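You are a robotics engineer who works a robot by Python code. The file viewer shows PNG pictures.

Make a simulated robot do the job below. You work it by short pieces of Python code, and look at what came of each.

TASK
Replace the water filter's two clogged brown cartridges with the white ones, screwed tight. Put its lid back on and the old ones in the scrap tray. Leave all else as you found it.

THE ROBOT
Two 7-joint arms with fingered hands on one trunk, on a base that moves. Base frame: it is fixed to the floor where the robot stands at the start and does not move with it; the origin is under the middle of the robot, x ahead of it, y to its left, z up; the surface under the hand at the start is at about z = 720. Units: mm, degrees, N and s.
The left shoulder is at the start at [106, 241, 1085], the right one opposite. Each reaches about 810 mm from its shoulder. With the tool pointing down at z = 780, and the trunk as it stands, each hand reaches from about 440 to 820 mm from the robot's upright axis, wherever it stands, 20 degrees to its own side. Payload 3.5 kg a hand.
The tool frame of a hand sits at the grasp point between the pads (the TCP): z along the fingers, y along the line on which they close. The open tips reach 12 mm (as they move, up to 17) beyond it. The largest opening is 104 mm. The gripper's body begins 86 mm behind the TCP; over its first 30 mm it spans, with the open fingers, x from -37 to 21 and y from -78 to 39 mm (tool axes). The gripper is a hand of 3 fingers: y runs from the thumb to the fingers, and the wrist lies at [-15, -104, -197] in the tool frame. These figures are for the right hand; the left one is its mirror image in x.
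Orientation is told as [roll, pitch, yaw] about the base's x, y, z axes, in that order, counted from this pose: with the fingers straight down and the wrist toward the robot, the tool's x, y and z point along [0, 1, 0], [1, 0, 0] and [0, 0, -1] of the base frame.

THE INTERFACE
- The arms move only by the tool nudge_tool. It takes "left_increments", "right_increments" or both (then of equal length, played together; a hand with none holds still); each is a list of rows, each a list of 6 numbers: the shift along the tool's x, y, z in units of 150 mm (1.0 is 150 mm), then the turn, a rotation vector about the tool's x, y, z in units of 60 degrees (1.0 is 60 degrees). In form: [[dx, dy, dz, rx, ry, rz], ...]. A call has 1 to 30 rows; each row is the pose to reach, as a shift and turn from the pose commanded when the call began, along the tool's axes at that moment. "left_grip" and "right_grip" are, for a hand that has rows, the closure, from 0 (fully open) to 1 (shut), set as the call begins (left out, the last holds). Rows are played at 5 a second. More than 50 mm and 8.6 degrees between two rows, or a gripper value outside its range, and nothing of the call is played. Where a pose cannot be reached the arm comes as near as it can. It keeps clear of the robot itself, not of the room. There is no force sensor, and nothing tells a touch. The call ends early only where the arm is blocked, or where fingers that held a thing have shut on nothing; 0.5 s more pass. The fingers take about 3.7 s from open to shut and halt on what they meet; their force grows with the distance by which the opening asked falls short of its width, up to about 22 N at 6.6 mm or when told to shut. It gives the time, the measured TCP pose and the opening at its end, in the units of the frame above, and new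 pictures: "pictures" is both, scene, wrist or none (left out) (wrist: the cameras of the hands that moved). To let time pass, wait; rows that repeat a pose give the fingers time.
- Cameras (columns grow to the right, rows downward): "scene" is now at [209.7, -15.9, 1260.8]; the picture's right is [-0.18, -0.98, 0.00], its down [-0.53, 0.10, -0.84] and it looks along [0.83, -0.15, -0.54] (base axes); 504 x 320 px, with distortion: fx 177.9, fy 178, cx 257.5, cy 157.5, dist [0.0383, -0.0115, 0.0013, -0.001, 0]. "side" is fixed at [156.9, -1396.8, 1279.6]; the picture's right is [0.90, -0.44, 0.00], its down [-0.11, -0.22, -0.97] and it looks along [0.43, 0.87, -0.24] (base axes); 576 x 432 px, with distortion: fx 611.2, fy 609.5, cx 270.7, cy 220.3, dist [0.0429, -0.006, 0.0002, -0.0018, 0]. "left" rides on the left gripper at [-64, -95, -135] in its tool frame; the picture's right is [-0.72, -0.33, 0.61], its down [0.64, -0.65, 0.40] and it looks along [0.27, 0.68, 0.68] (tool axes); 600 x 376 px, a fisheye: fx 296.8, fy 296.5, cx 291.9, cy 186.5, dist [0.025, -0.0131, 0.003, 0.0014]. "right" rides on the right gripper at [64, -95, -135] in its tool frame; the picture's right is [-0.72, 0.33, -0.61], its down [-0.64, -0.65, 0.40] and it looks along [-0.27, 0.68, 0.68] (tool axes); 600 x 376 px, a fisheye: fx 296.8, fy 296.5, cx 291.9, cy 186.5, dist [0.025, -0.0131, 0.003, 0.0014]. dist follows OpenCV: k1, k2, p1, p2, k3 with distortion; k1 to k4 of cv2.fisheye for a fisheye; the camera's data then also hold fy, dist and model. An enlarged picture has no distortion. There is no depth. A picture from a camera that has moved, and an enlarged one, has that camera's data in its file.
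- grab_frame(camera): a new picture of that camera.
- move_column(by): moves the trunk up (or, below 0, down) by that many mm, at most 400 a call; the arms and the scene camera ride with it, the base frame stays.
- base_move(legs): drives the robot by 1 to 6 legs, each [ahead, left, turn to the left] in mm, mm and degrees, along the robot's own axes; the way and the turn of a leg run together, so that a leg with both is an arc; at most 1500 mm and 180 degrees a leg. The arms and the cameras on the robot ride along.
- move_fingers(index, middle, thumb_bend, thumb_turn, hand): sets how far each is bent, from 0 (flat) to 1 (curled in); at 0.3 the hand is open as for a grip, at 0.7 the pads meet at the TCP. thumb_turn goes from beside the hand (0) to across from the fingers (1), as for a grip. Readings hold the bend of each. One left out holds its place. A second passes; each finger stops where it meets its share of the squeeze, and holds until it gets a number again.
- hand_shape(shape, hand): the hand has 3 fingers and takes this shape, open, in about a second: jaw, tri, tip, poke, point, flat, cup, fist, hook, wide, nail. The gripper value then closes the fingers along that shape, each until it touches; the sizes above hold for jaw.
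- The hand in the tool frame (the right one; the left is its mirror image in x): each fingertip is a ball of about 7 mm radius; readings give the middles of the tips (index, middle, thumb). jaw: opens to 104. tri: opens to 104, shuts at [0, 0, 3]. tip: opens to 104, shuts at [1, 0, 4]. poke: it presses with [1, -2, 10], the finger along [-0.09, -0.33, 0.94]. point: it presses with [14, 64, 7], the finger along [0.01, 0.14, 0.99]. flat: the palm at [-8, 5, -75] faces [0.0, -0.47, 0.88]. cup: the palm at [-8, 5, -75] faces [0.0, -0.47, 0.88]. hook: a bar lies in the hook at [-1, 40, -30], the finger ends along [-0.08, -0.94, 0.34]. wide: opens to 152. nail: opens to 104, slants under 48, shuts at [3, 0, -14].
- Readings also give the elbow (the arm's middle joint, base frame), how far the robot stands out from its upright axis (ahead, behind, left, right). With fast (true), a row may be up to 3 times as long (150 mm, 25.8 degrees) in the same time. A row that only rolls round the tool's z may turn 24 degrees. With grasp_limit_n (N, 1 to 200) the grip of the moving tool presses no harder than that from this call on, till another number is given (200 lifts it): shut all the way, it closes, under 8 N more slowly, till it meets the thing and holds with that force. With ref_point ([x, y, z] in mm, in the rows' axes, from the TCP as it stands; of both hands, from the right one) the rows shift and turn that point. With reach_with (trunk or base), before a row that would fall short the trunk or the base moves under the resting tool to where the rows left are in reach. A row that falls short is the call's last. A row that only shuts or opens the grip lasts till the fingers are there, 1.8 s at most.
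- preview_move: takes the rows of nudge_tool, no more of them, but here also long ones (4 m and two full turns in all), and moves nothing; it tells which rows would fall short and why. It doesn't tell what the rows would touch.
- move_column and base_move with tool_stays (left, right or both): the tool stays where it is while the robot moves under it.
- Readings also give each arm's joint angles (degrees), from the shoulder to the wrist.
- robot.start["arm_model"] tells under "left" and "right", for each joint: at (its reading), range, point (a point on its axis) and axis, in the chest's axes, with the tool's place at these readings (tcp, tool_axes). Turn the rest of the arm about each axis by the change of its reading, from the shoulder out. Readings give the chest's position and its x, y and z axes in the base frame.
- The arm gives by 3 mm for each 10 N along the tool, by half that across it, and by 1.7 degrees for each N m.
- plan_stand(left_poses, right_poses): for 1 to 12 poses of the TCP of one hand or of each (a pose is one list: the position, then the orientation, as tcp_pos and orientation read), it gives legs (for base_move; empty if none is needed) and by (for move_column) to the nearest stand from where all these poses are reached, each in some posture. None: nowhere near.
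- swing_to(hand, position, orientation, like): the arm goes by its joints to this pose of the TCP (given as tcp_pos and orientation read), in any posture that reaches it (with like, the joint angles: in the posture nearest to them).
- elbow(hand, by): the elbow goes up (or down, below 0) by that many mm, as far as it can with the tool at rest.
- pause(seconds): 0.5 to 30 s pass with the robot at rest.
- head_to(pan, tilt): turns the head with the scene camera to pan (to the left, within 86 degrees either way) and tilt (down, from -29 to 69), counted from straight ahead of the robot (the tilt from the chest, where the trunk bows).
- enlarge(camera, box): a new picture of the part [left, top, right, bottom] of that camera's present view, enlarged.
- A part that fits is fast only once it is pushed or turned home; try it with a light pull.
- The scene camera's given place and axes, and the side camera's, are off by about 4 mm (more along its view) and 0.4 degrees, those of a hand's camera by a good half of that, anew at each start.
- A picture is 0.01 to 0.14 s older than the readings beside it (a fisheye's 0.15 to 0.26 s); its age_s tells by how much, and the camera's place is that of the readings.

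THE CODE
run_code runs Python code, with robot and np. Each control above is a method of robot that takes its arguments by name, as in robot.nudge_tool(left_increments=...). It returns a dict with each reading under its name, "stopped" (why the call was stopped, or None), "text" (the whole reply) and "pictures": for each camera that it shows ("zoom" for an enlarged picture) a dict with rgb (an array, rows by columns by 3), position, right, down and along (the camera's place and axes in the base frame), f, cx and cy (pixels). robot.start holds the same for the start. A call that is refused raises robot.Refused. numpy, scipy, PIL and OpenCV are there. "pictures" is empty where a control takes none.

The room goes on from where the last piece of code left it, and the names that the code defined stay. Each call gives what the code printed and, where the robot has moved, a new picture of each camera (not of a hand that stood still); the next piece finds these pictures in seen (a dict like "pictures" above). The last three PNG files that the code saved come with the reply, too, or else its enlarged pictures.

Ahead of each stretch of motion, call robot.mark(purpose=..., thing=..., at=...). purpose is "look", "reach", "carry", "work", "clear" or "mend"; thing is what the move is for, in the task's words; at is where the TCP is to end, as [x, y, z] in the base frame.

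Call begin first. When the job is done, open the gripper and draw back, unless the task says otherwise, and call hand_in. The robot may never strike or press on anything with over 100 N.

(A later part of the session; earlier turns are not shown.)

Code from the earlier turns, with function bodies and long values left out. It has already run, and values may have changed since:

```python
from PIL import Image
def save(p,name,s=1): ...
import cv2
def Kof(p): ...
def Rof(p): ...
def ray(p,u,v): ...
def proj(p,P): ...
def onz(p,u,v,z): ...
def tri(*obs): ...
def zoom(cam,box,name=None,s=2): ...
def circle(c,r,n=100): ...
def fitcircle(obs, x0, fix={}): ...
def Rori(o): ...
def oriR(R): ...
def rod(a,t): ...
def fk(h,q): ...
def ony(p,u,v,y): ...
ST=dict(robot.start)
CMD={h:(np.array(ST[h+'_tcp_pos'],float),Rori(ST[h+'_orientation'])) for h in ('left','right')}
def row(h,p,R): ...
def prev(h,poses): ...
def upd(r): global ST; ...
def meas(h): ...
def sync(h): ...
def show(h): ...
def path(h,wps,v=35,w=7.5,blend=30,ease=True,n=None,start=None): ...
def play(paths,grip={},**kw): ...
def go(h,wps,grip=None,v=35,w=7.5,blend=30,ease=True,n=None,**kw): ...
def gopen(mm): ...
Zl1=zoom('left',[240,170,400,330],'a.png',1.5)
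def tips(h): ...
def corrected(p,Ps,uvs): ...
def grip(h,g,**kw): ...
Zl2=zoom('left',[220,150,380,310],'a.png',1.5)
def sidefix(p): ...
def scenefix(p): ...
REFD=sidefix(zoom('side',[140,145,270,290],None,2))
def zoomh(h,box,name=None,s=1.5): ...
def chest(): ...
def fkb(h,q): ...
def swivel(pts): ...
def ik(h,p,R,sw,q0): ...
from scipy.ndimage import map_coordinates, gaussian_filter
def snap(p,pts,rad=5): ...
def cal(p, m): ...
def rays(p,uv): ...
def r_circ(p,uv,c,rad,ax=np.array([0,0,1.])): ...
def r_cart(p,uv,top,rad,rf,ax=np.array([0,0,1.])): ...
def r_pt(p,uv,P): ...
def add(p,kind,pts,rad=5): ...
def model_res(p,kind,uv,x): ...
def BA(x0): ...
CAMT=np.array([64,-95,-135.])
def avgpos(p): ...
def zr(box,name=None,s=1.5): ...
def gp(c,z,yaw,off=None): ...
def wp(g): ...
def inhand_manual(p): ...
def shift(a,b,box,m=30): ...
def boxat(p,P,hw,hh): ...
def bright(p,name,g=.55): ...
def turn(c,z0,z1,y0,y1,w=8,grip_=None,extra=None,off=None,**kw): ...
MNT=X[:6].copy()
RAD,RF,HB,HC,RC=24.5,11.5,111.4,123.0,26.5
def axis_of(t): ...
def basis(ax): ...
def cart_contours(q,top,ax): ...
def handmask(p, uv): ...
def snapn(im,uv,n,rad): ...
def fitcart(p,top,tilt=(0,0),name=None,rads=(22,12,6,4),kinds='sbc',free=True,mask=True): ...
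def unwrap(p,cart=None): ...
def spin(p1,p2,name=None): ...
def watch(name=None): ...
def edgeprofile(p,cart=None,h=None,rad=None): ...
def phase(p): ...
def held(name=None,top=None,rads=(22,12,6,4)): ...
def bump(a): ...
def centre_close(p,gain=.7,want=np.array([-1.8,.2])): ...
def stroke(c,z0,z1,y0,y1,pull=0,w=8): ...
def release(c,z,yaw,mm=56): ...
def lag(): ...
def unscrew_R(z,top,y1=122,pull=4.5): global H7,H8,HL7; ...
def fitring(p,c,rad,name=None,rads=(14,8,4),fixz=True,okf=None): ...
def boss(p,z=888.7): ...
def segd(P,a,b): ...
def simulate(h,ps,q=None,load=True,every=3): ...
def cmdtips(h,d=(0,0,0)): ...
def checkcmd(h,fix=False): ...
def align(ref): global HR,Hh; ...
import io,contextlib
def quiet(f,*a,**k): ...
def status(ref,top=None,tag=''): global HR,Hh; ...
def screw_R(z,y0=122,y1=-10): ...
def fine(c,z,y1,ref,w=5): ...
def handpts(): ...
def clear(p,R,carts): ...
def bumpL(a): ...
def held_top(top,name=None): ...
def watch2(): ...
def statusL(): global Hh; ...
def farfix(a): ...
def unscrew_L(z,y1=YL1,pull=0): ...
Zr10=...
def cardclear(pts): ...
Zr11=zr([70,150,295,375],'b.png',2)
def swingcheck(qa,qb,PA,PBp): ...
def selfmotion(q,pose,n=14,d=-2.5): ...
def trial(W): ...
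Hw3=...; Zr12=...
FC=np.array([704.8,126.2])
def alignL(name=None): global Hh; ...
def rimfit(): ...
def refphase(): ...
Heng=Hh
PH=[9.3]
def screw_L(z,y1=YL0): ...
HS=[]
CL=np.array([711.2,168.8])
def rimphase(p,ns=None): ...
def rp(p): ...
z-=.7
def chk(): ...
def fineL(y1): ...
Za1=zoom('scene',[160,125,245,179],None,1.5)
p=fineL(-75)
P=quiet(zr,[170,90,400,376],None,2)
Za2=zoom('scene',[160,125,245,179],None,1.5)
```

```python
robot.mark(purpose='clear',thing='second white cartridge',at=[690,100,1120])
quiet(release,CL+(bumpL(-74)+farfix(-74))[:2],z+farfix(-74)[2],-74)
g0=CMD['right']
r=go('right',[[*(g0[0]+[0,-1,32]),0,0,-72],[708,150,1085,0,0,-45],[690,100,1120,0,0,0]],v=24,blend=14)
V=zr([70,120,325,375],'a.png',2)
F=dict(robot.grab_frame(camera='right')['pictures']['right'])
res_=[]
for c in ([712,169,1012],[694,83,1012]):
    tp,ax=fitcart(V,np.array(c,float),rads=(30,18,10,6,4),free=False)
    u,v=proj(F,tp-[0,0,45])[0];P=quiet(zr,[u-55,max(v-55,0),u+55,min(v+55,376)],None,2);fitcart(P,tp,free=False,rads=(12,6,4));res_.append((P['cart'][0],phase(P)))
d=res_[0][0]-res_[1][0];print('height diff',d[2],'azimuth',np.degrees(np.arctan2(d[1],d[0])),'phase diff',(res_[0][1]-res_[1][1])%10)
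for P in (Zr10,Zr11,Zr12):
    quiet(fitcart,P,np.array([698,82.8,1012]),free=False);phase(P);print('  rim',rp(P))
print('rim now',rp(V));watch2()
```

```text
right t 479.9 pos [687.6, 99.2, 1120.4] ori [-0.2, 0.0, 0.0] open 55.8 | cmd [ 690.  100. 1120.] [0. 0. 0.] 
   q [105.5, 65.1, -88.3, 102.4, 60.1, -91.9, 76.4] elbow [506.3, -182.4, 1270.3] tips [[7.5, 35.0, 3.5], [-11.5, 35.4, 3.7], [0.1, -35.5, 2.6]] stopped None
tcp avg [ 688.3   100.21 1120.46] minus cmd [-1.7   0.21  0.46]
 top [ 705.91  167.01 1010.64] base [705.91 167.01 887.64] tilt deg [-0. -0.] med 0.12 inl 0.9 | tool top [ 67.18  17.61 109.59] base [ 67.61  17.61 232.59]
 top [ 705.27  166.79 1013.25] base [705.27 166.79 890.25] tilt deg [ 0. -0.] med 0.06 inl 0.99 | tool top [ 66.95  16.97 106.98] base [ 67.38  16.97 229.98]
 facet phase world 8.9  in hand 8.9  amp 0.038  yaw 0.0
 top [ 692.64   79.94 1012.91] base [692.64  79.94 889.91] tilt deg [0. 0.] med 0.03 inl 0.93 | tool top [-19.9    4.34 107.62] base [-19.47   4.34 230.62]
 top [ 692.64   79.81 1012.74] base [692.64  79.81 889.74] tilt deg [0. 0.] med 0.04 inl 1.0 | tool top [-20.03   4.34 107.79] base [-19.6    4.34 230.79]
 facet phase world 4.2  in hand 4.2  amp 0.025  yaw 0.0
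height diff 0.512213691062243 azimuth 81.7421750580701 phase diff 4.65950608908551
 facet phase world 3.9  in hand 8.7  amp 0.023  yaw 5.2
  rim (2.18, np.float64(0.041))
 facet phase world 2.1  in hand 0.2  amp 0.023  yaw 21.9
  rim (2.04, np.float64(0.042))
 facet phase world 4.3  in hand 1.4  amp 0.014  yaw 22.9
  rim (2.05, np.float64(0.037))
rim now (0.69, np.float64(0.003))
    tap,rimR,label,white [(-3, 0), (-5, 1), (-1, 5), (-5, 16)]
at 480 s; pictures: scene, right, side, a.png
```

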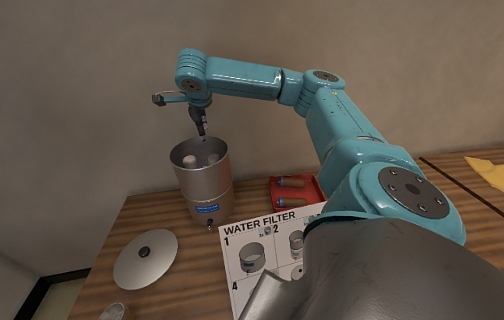

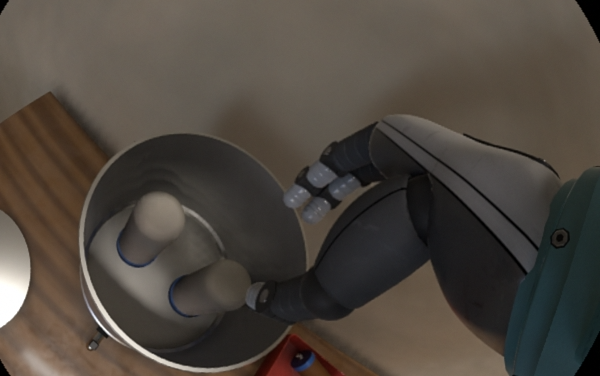

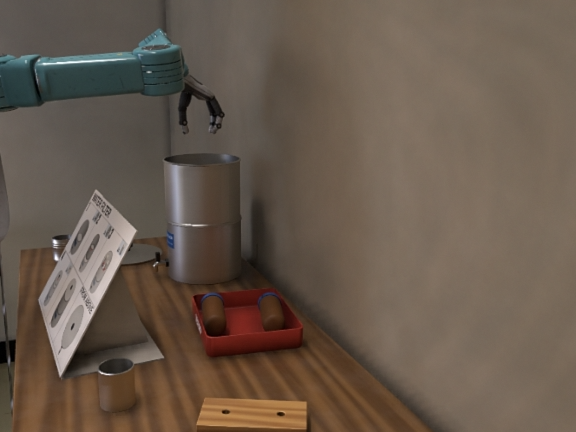

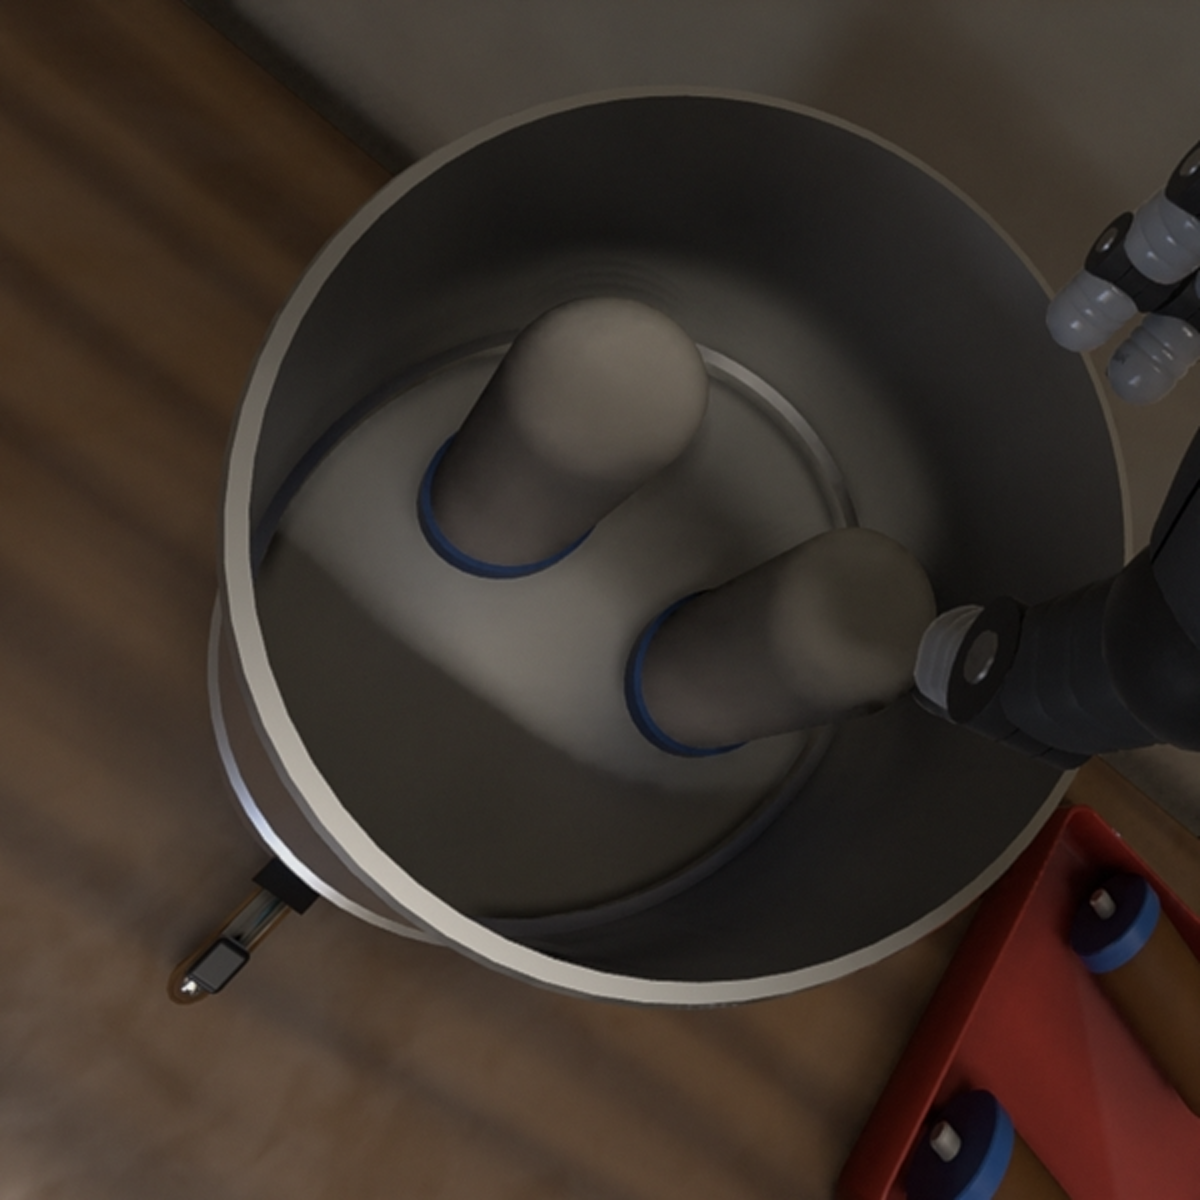

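```python
def enh(rgb,s1=2,s2=14,k=14):
    g=rgb.astype(float).mean(-1);return np.clip(128+k*(gaussian_filter(g,s1)-gaussian_filter(g,s2)),0,255).astype(np.uint8)
def topview(p,top):
    q=cal(p,MNT);a=np.arange(-22,22,.15);xx,yy=np.meshgrid(a,a);rr=np.hypot(xx,yy);zz=-RF+np.sqrt(np.maximum(RF**2-np.maximum(rr-(RAD-RF),0)**2,0))
    uv=proj(q,np.c_[xx.ravel(),yy.ravel(),zz.ravel()]+top)
    return np.stack([map_coordinates(p['rgb'][...,c].astype(float),[uv[:,1],uv[:,0]],order=1).reshape(xx.shape) for c in range(3)],-1)
tv=[topview(h,h['cart'][0]) for h in (Hw3,Heng,HS[0],HS[1])]
tv2=[topview(h,h['cart'][0]) for h in (HS[-2],HS[-1])]+[topview(p,p['tcp'][0]+p['tcp'][1]@[-2,-1.3,-14.3]),topview(V,res_[0][0])]
Image.fromarray(np.vstack([np.hstack([enh(t,2,10,25) for t in tv]),np.hstack([enh(t,2,10,25) for t in tv2])])).save('a.png')
Zd20=sidefix(zoom('side',[150,220,258,301]))
Zd21=zoom('side',[140,145,270,290],None,2)
Image.fromarray(np.hstack([REFD['rgb'][:,250:850],Zd21['rgb'][:,250:850]])).save('b.png')
```

```text
at 480 s; pictures: a.png, b.png
```

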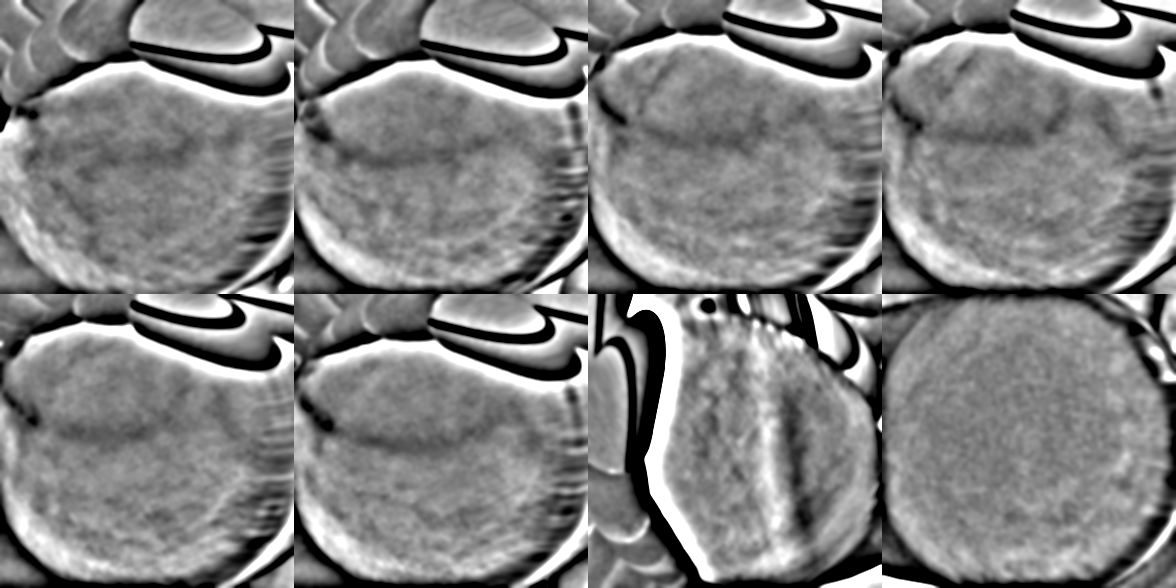

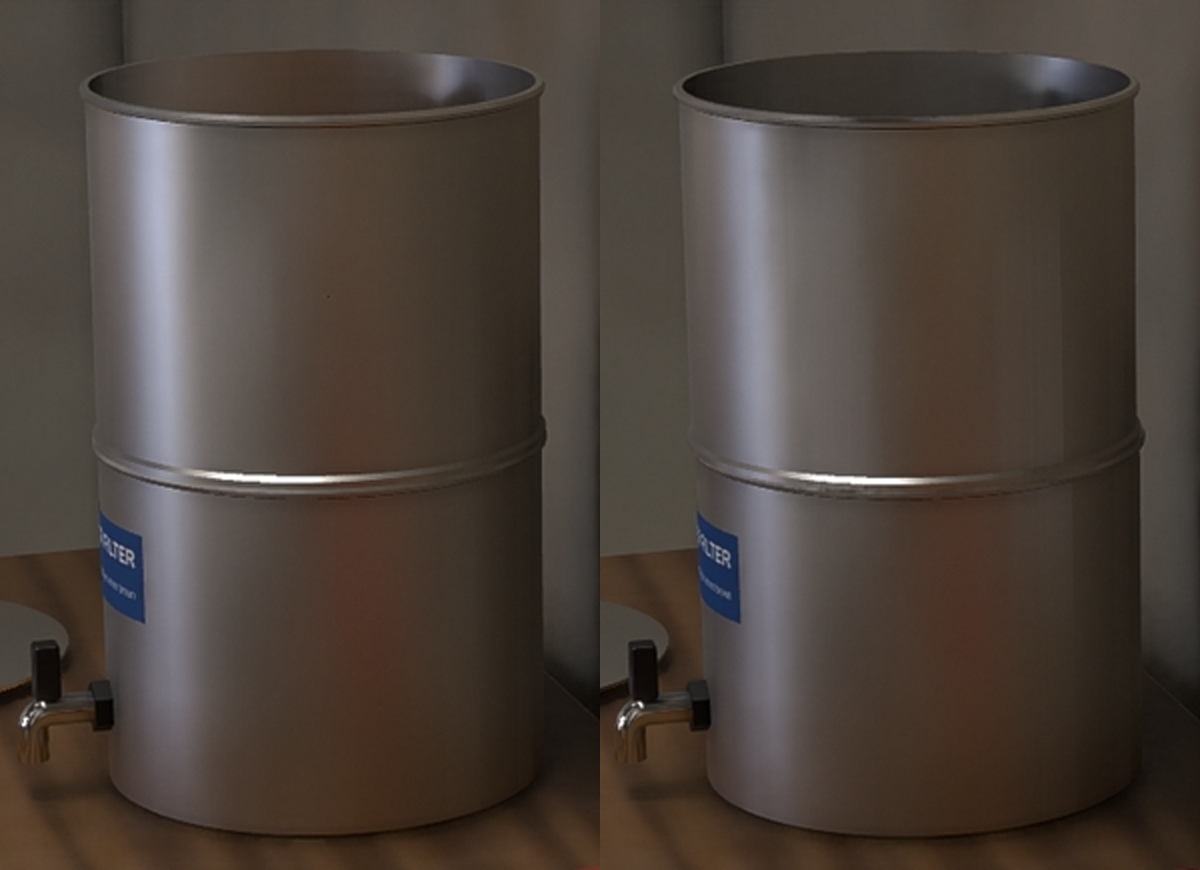

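```python
rimV=fitring(V,[701,124.5,1042.5],98.6,rads=(12,6,4))
robot.mark(purpose='reach',thing='lid of the water filter',at=[549,366,763])
r=upd(robot.base_move(legs=[[0,0,-47]]));print(r['stopped'],r['robot x, y, heading'])
robot.mark(purpose='look',thing='lid and water filter',at=list(map(float,ST['left_tcp_pos'])))
r=upd(robot.head_to(pan=18,tilt=38))
sync('left');sync('right');checkcmd('left',fix=True);checkcmd('right',fix=True);show('left');show('right')
FL=dict(robot.grab_frame(camera='left')['pictures']['left']);u,v=proj(FL,[549,366,765])[0];print(u,v)
Zl5=zoomh('left',[u-85,min(v-85,206),u+85,min(v+85,376)],'a.png',1.5)
```

```text
ring [ 699.73  123.19 1042.5    98.67] med 0.06
None [18.9, 52.0, -6.5]
robot cmd [ 596.81  356.25 1009.95] [ 0.09  0.03 -6.34] mine [ 596.6  356.8 1010. ] [ 0.   0.  -6.4]
robot cmd [ 496.27 -417.75 1120.47] [ -0.09   0.16 -48.75] mine [ 496.1 -418.4 1122. ] [ -0.2   0.1 -48.7]
left t 484.2 pos [596.6, 356.8, 1010.0] ori [0.0, 0.0, -6.4] open 62.4 | cmd [ 596.81  356.25 1009.95] [ 0.09  0.03 -6.34] 
   q [56.8, 63.5, -46.5, 103.1, 55.9, -69.4, 33.6] elbow [260.3, 530.9, 1162.2] tips [[-5.6, 37.8, 3.3], [12.4, 37.6, 4.6], [0.0, -38.8, 3.1]] stopped None
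right t 484.2 pos [496.1, -418.4, 1122.0] ori [-0.2, 0.1, -48.7] open 55.8 | cmd [ 496.27 -417.75 1120.47] [ -0.09   0.16 -48.75] 
   q [105.5, 65.2, -88.3, 102.4, 60.1, -91.9, 76.4] elbow [168.6, -465.7, 1269.7] tips [[7.5, 35.0, 3.5], [-11.5, 35.4, 3.7], [0.1, -35.5, 2.6]] stopped None
431.41047446998755 324.0460139112671
at 484 s; pictures: scene, right, left, side, a.png
```

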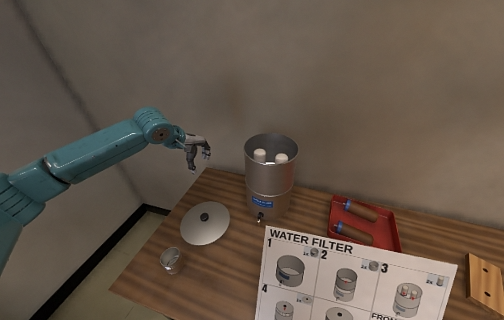

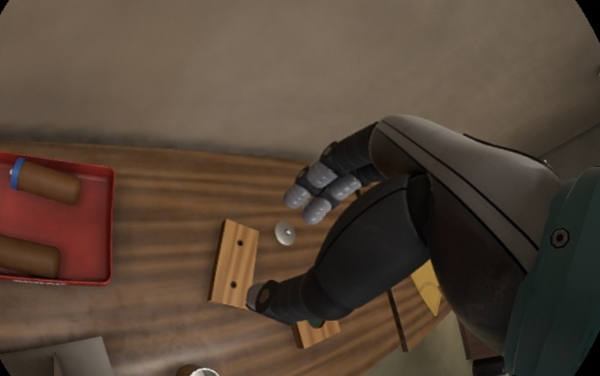

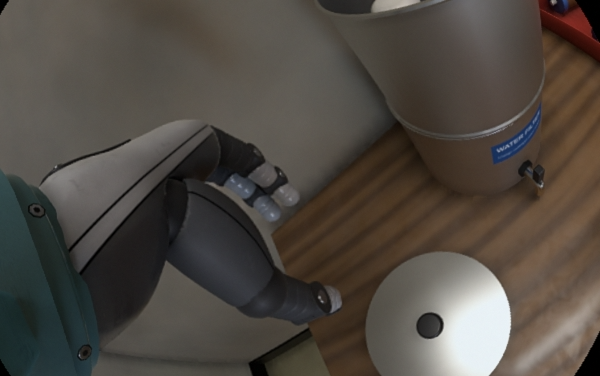

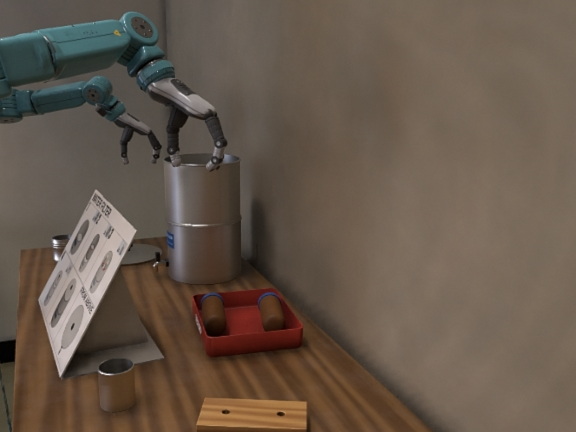

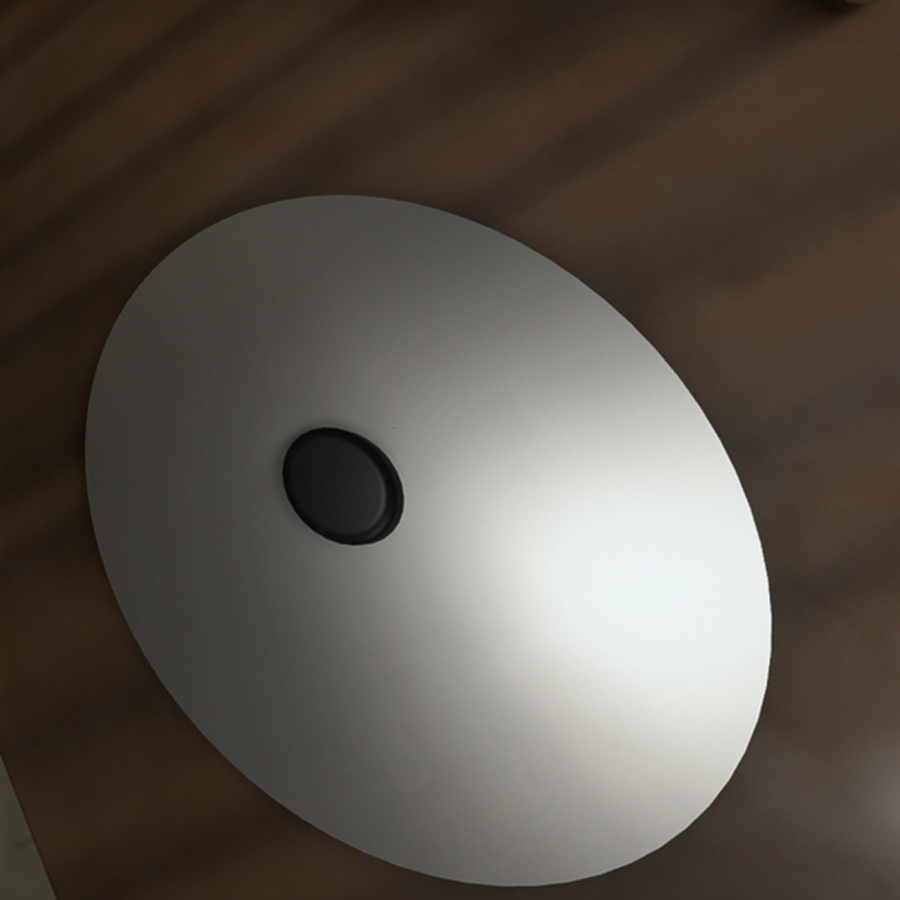

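```python
def zl(box,name=None,s=1.5):
    p=zoomh('left',box,name,s);t,R=p['tcp'];ct=CAMT*[-1,1,1]
    p['position']=(p['position']+t+R@ct)/2;p['tcp']=(p['position']-R@ct,R)
    q=cal(p,np.array([-3.9,0,0,0,0,0.]));q['ltcp']=q.pop('tcp');print('tcp avg',q['ltcp'][0],'minus cmd',q['ltcp'][0]-CMD['left'][0]);return q
Zl5=zl([346,206,516,376]);k=onz(Zl5,337,483,771);print('knob',k)
lid=fitring(Zl5,[k[0],k[1],736],103,rads=(20,10,4))
Zs20=scenefix(zoom('scene',[232,125,308,173],'b.png'))
rimS=fitring(Zs20,[701,124,1042.5],98.6,rads=(16,10,6,4))
YL=-8
r=go('left',[[lid[0]+10,lid[1]-2,860,0,0,YL],[lid[0],lid[1]-1.5,803,0,0,YL]])
Zl6=zl([240,170,400,330],'a.png')
```

```text
tcp avg [ 596.17  356.76 1010.55] minus cmd [-0.64  0.51  0.6 ]
knob [548.91 364.34 771.  ]
 ring [549.23 364.87 736.   100.43] med 0.0
 ring [ 702.48  122.86 1042.5    98.77] med 0.18
left t 486.8 pos [548.9, 363.7, 802.5] ori [0.1, 0.2, -8.2] open 62.4 | cmd [549.23 363.37 803.  ] [ 0.  0. -8.] 
   q [32.2, 59.6, -52.0, 94.3, 35.8, -41.7, 41.1] elbow [220.0, 523.4, 1096.1] tips [[-5.6, 37.8, 3.3], [12.4, 37.6, 4.6], [0.0, -38.8, 3.1]] stopped None
tcp avg [548.66 363.95 802.44] minus cmd [-0.56  0.57 -0.56]
at 487 s; pictures: scene, left, side, b.png, a.png
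```

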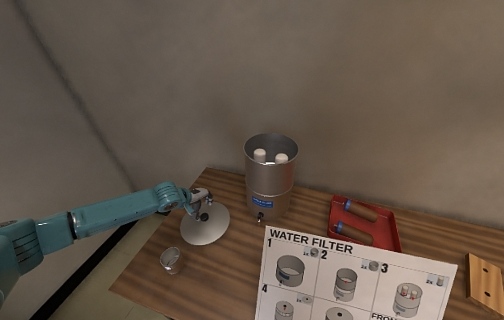

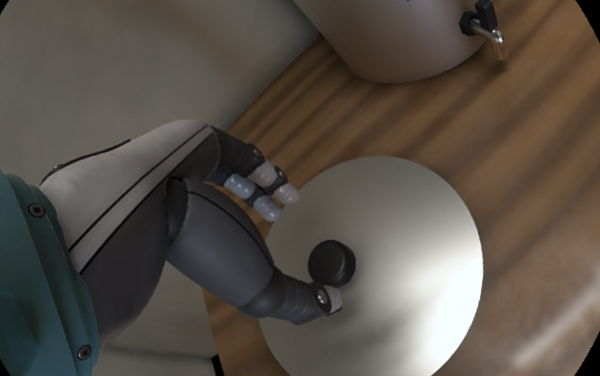

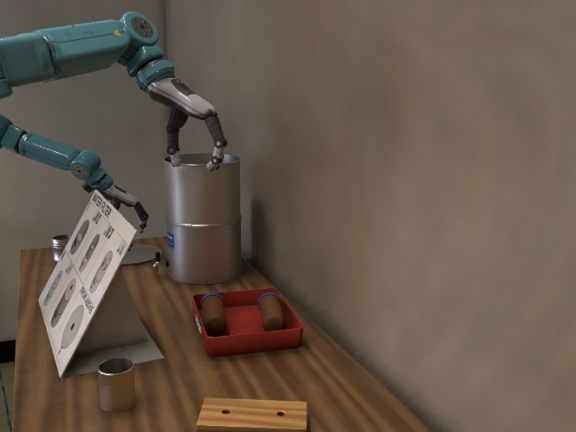

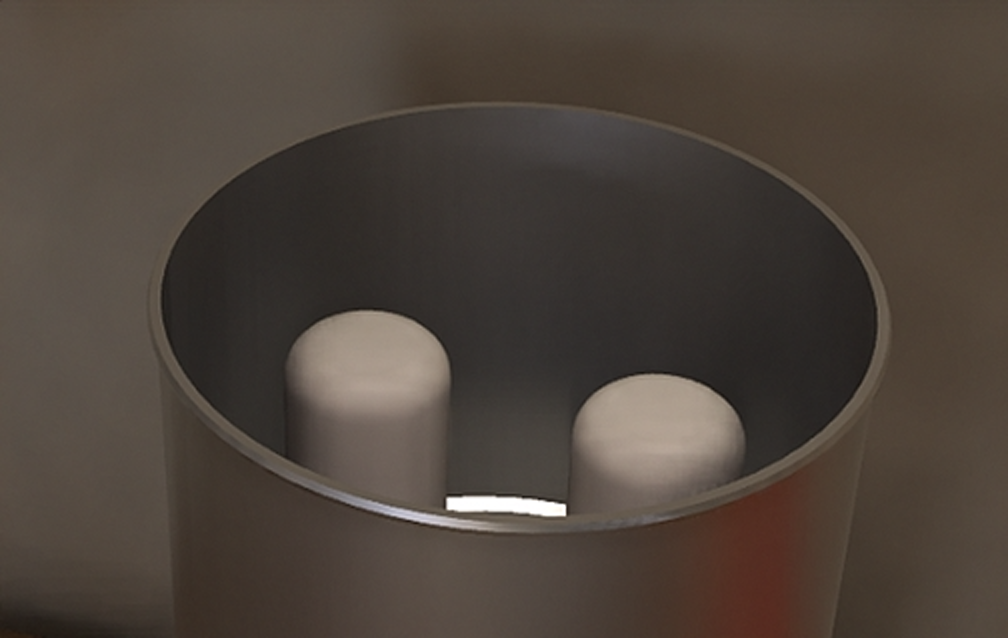

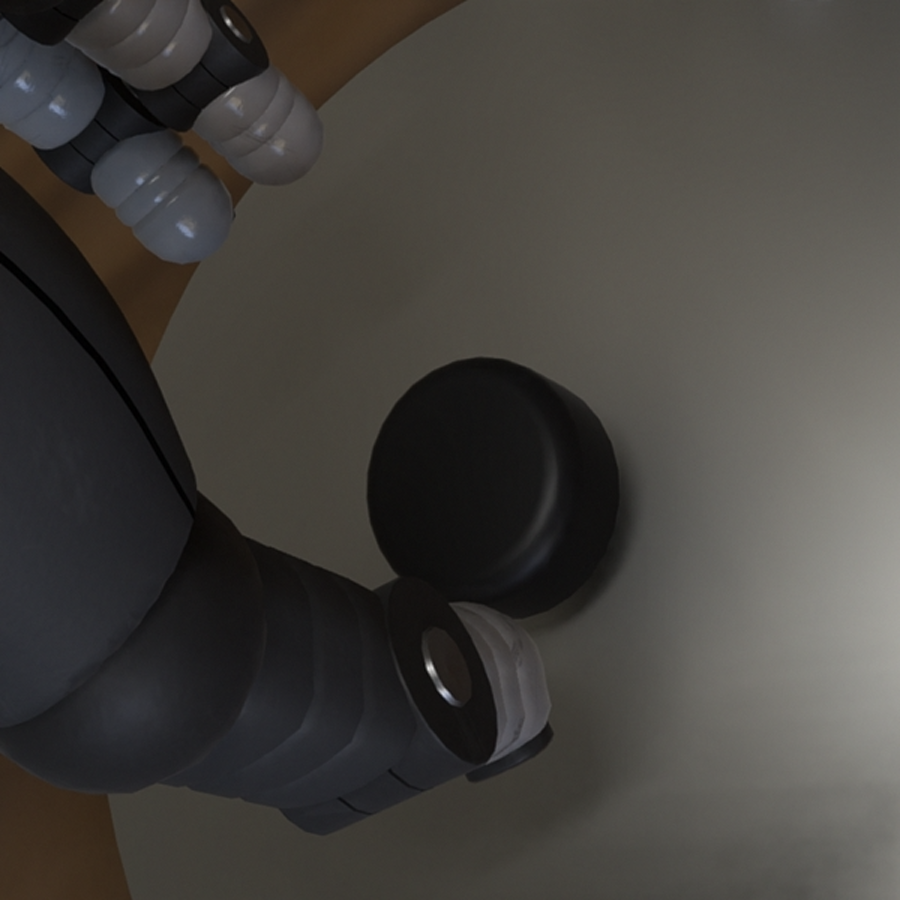

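```python
k=onz(Zl6,463,474,770);t,R=Zl6['ltcp'];e=R.T@(k-t);print(k,e)
d=R@np.r_[e[:2]-[1.8,0],0]
g=CMD['left'][0]+np.r_[d[:2],0];g[2]=762.5
r=go('left',[g],v=20)
r=grip('left',1.0)
if 18<ST['left_opening']<36:
    robot.mark(purpose='carry',thing='lid of the water filter',at=[702,122,1070])
    r=go('left',[[g[0],g[1],800]],v=18)
    Zl7=zl([220,150,380,310],'a.png',1)
    Wp=[[555,362,1040],[590,320,1122],[690,140,1118],[702,121.5,1098]]
    ps=path('left',Wp,v=36,blend=45)
    print(min((x[0][2]-39-1043) if np.linalg.norm(x[0][:2]-[702,123])<212 else 99 for x in ps[:-3]))
    print(robot.preview_move(left_increments=[row('left',*x) for x in ps]+[row('left',[702,121.5,1066],CMD['left'][1])])['text'])
```

```text
[545.84 364.46 770.  ] [ 0.05 -2.75 32.45]
left t 488.0 pos [546.7, 361.6, 762.6] ori [0.0, 0.2, -8.2] open 62.4 | cmd [546.25 362.04 762.5 ] [ 0.  0. -8.] 
   q [31.1, 55.8, -54.5, 87.8, 32.0, -36.6, 42.2] elbow [223.0, 512.6, 1080.7] tips [[-5.6, 37.8, 3.3], [12.4, 37.6, 4.6], [0.0, -38.8, 3.1]] stopped None
left t 490.3 pos [546.9, 361.6, 762.5] ori [0.0, 0.2, -8.2] open 18.7 | cmd [546.25 362.04 762.5 ] [ 0.  0. -8.] 
   q [31.0, 55.8, -54.4, 87.8, 32.0, -36.6, 42.2] elbow [223.0, 512.6, 1080.7] tips [[-4.6, 6.0, 0.3], [11.1, 13.0, 2.7], [-2.0, -4.8, -1.4]] stopped None
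STOPPED time_s: 491.5
left_tcp_pos: [545.7, 361.4, 799.3]
left_orientation: [0.1, 0.2, -8.1]
left_opening: 0.4
left_shape: jaw
left_bend: [0.7, 0.7, 0.69, 1.0]
left_fingertips: [[-5.8, 4.5, 3.7], [11.2, 6.7, 4.2], [0.8, -7.1, 2.0]]
left_joint angles: [32.2, 59.9, -53.0, 94.8, 34.7, -41.3, 42.6]
left_elbow: [219.1, 526.1, 1094.8]
right_tcp_pos: [496.3, -418.7, 1121.6]
right_orientation: [-0.2, 0.1, -48.7]
right_opening: 55.8
right_shape: jaw
right_bend: [0.48, 0.48, 0.48, 1.0]
right_fingertips: [[7.5, 35.0, 3.5], [-11.5, 35.4, 3.7], [0.1, -35.5, 2.6]]
right_joint angles: [105.5, 65.2, -88.3, 102.4, 60.1, -91.9, 76.4]
right_elbow: [168.6, -465.7, 1269.7]
left joints allow a turn about the tool's z of: [20.0, -150.0]
trunk travel left (down, up): [-338.0, 416.0]
robot x, y, heading: [18.9, 52.0, -6.5]
stands out: [579.0, 240.0, 563.0, 567.0]
chest position: [54.0, 49.4, 1245.4]
chest axes: [[0.989, -0.1102, -0.0987], [0.1107, 0.9938, 0.0], [0.0981, -0.0109, 0.9951]]
head pan, tilt: [17.9, 38.0]
stopped in row 4 (left hand): the held thing left the tool; the commanded pose is now the measured one
left t 491.5 pos [545.7, 361.4, 799.3] ori [0.1, 0.2, -8.1] open 0.4 | cmd [545.7 361.4 799.3] [ 0.1  0.2 -8.1] 
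   q [32.2, 59.9, -53.0, 94.8, 34.7, -41.3, 42.6] elbow [219.1, 526.1, 1094.8] tips [[-5.8, 4.5, 3.7], [11.2, 6.7, 4.2], [0.8, -7.1, 2.0]] stopped stopped in row 4 (left hand): the held thing left the tool; the commanded pose is now the measured one
tcp avg [545.52 361.34 799.54] minus cmd [-0.18 -0.06  0.24]
36.84389057266662
every row is in reach
left fingertips at the last pose, as now bent (base frame): [[706.0, 116.0, 1062.0], [710.0, 132.0, 1062.0], [694.0, 124.0, 1063.0]]
at 492 s; pictures: scene, left, side, a.png
```

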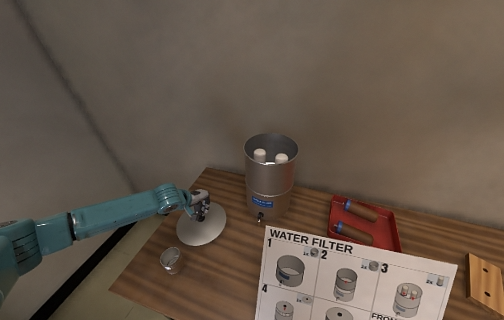

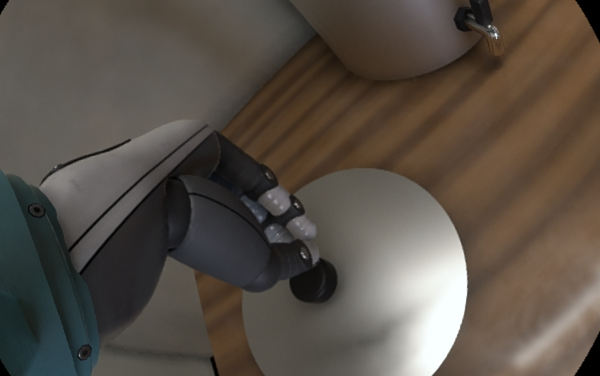

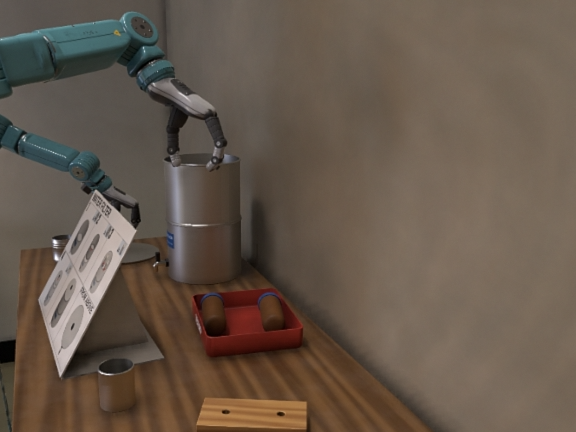

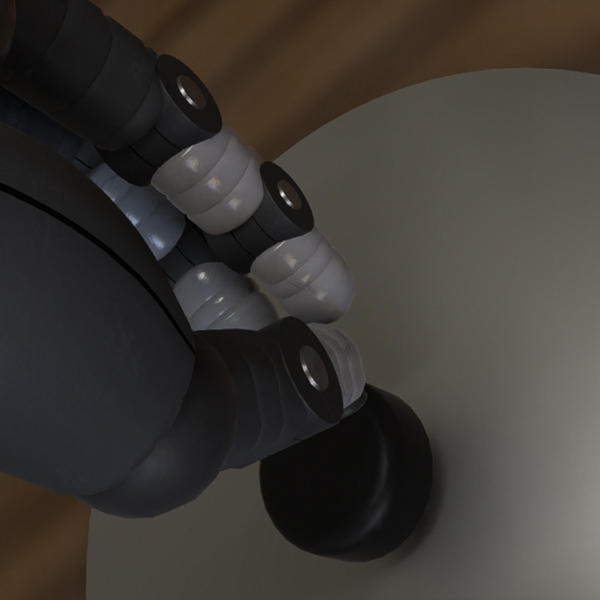

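```python
checkcmd('left',fix=True)
Fl8=robot.grab_frame(camera='left')['pictures']['left']
q=dict(Fl8);q['rgb']=cv2.resize(Fl8['rgb'],None,fx=2,fy=2,interpolation=cv2.INTER_CUBIC);save(q,'a.png')
Zl8=zl([220,190,380,350],'b.png',1.5)
S8=robot.grab_frame(camera='scene')['pictures']['scene']
print(proj(S8,[547,378,770]))
u,v=proj(S8,[547,378,750])[0]
Zs8=zoom('scene',[u-42,v-35,u+42,v+35],'c.png',1.5)
```

```text
robot cmd [545.06 361.25 798.47] [-0.06  0.2  -8.05] mine [545.7 361.4 799.3] [ 0.1  0.2 -8.1]
tcp avg [545.52 361.34 799.54] minus cmd [0.46 0.08 1.07]
[[202.05 214.07]]
at 492 s; pictures: scene, side, a.png, b.png, c.png
```

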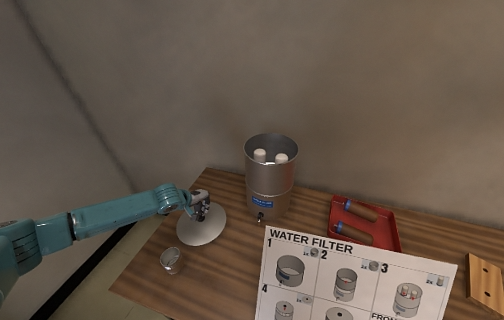

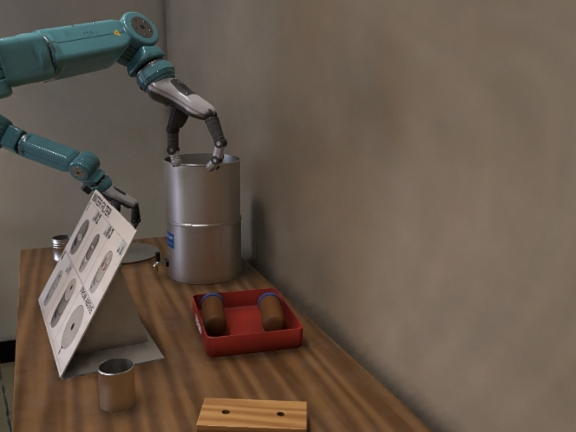

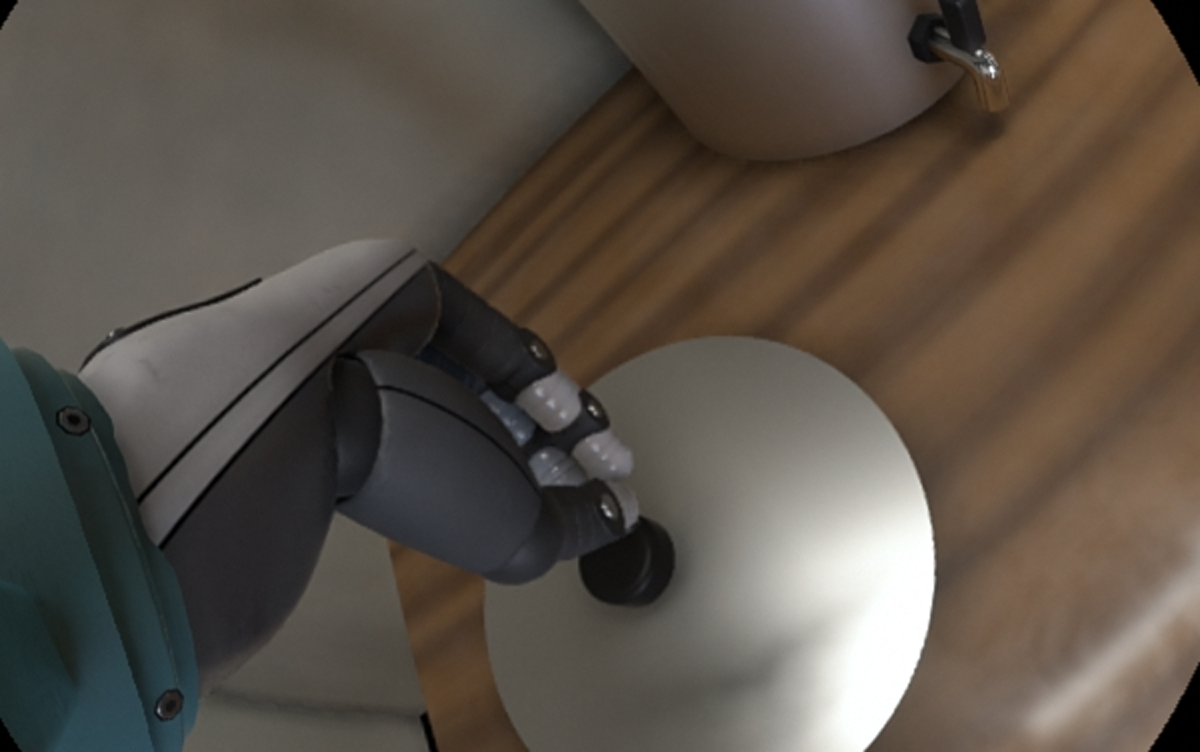

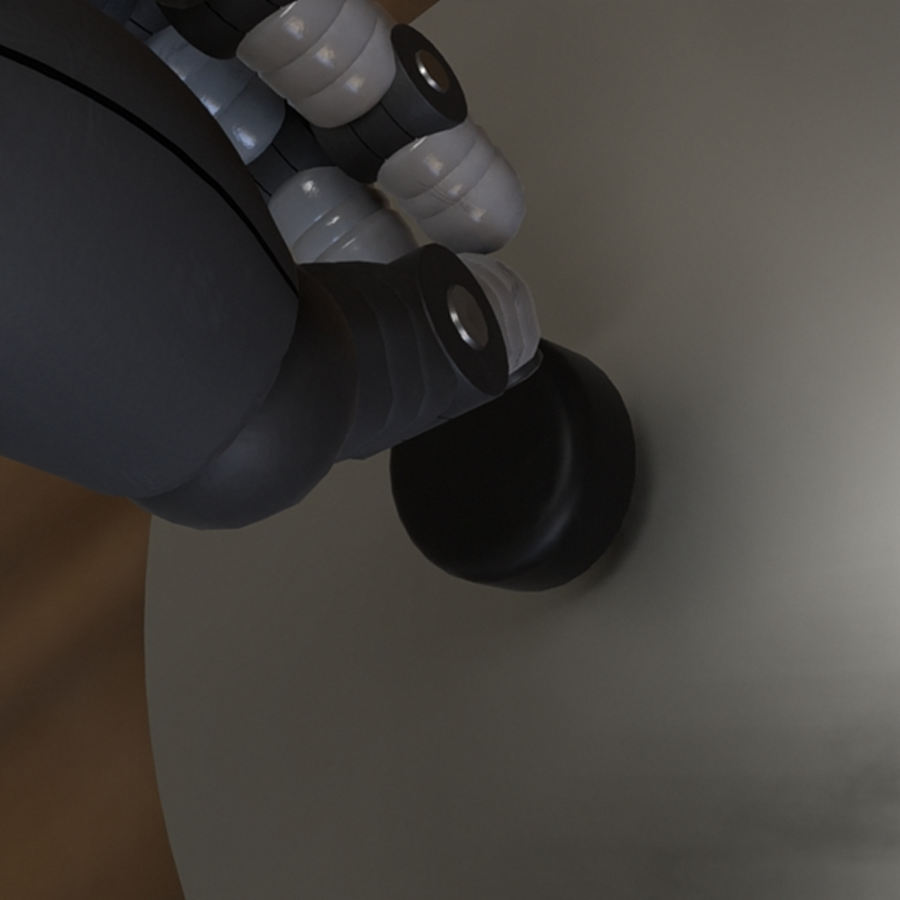

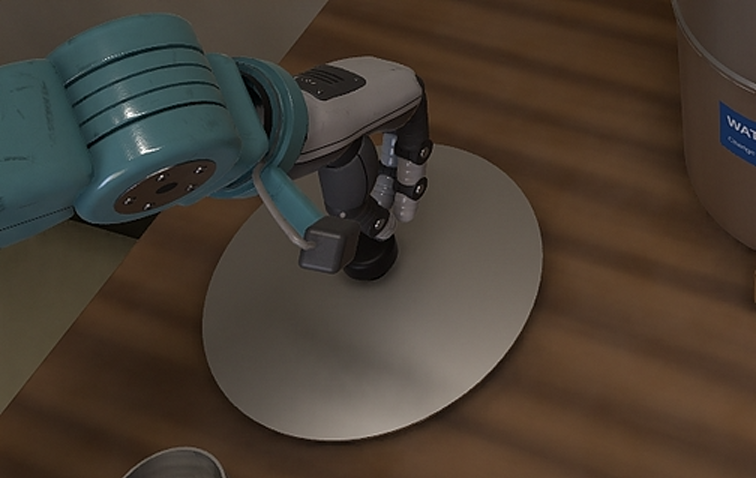

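```python
def gam(p,g=.5):
    q=dict(p);q['rgb']=(255*(p['rgb']/255.)**g).astype(np.uint8);return q
ims=[cv2.resize(gam(z)['rgb'],(600,600)) for z in [Zl1,Zl6,Zl8,Zl2]]
Image.fromarray(np.vstack([np.hstack(ims[:2]),np.hstack(ims[2:])])).save('a.png')
for z in (766,770,774): print(z,onz(Zl8,483,455,z))
Zw=zl([200,140,500,376],'b.png',1.5)
for z in (730,734,738):
    fitring(Zw,[547,378,z],102,rads=(30,14,8,4))
Zs=scenefix(Zs8)
for z in (730,734,738):
    fitring(Zs,[547,378,z],102,rads=(30,14,8,4))
```

```text
766 [543.63 380.92 766.  ]
770 [541.23 379.17 770.  ]
774 [538.82 377.43 774.  ]
tcp avg [545.52 361.34 799.54] minus cmd [0.46 0.08 1.07]
 ring [545.51 381.03 730.   103.17] med 0.05
 ring [543.49 379.61 734.   101.16] med 0.02
 ring [541.48 378.14 738.    99.14] med 0.06
 ring [544.91 383.83 730.   102.31] med 0.14
 ring [542.65 381.96 734.   101.72] med 0.17
 ring [540.42 380.08 738.   101.12] med 0.14
at 492 s; pictures: a.png, b.png
```

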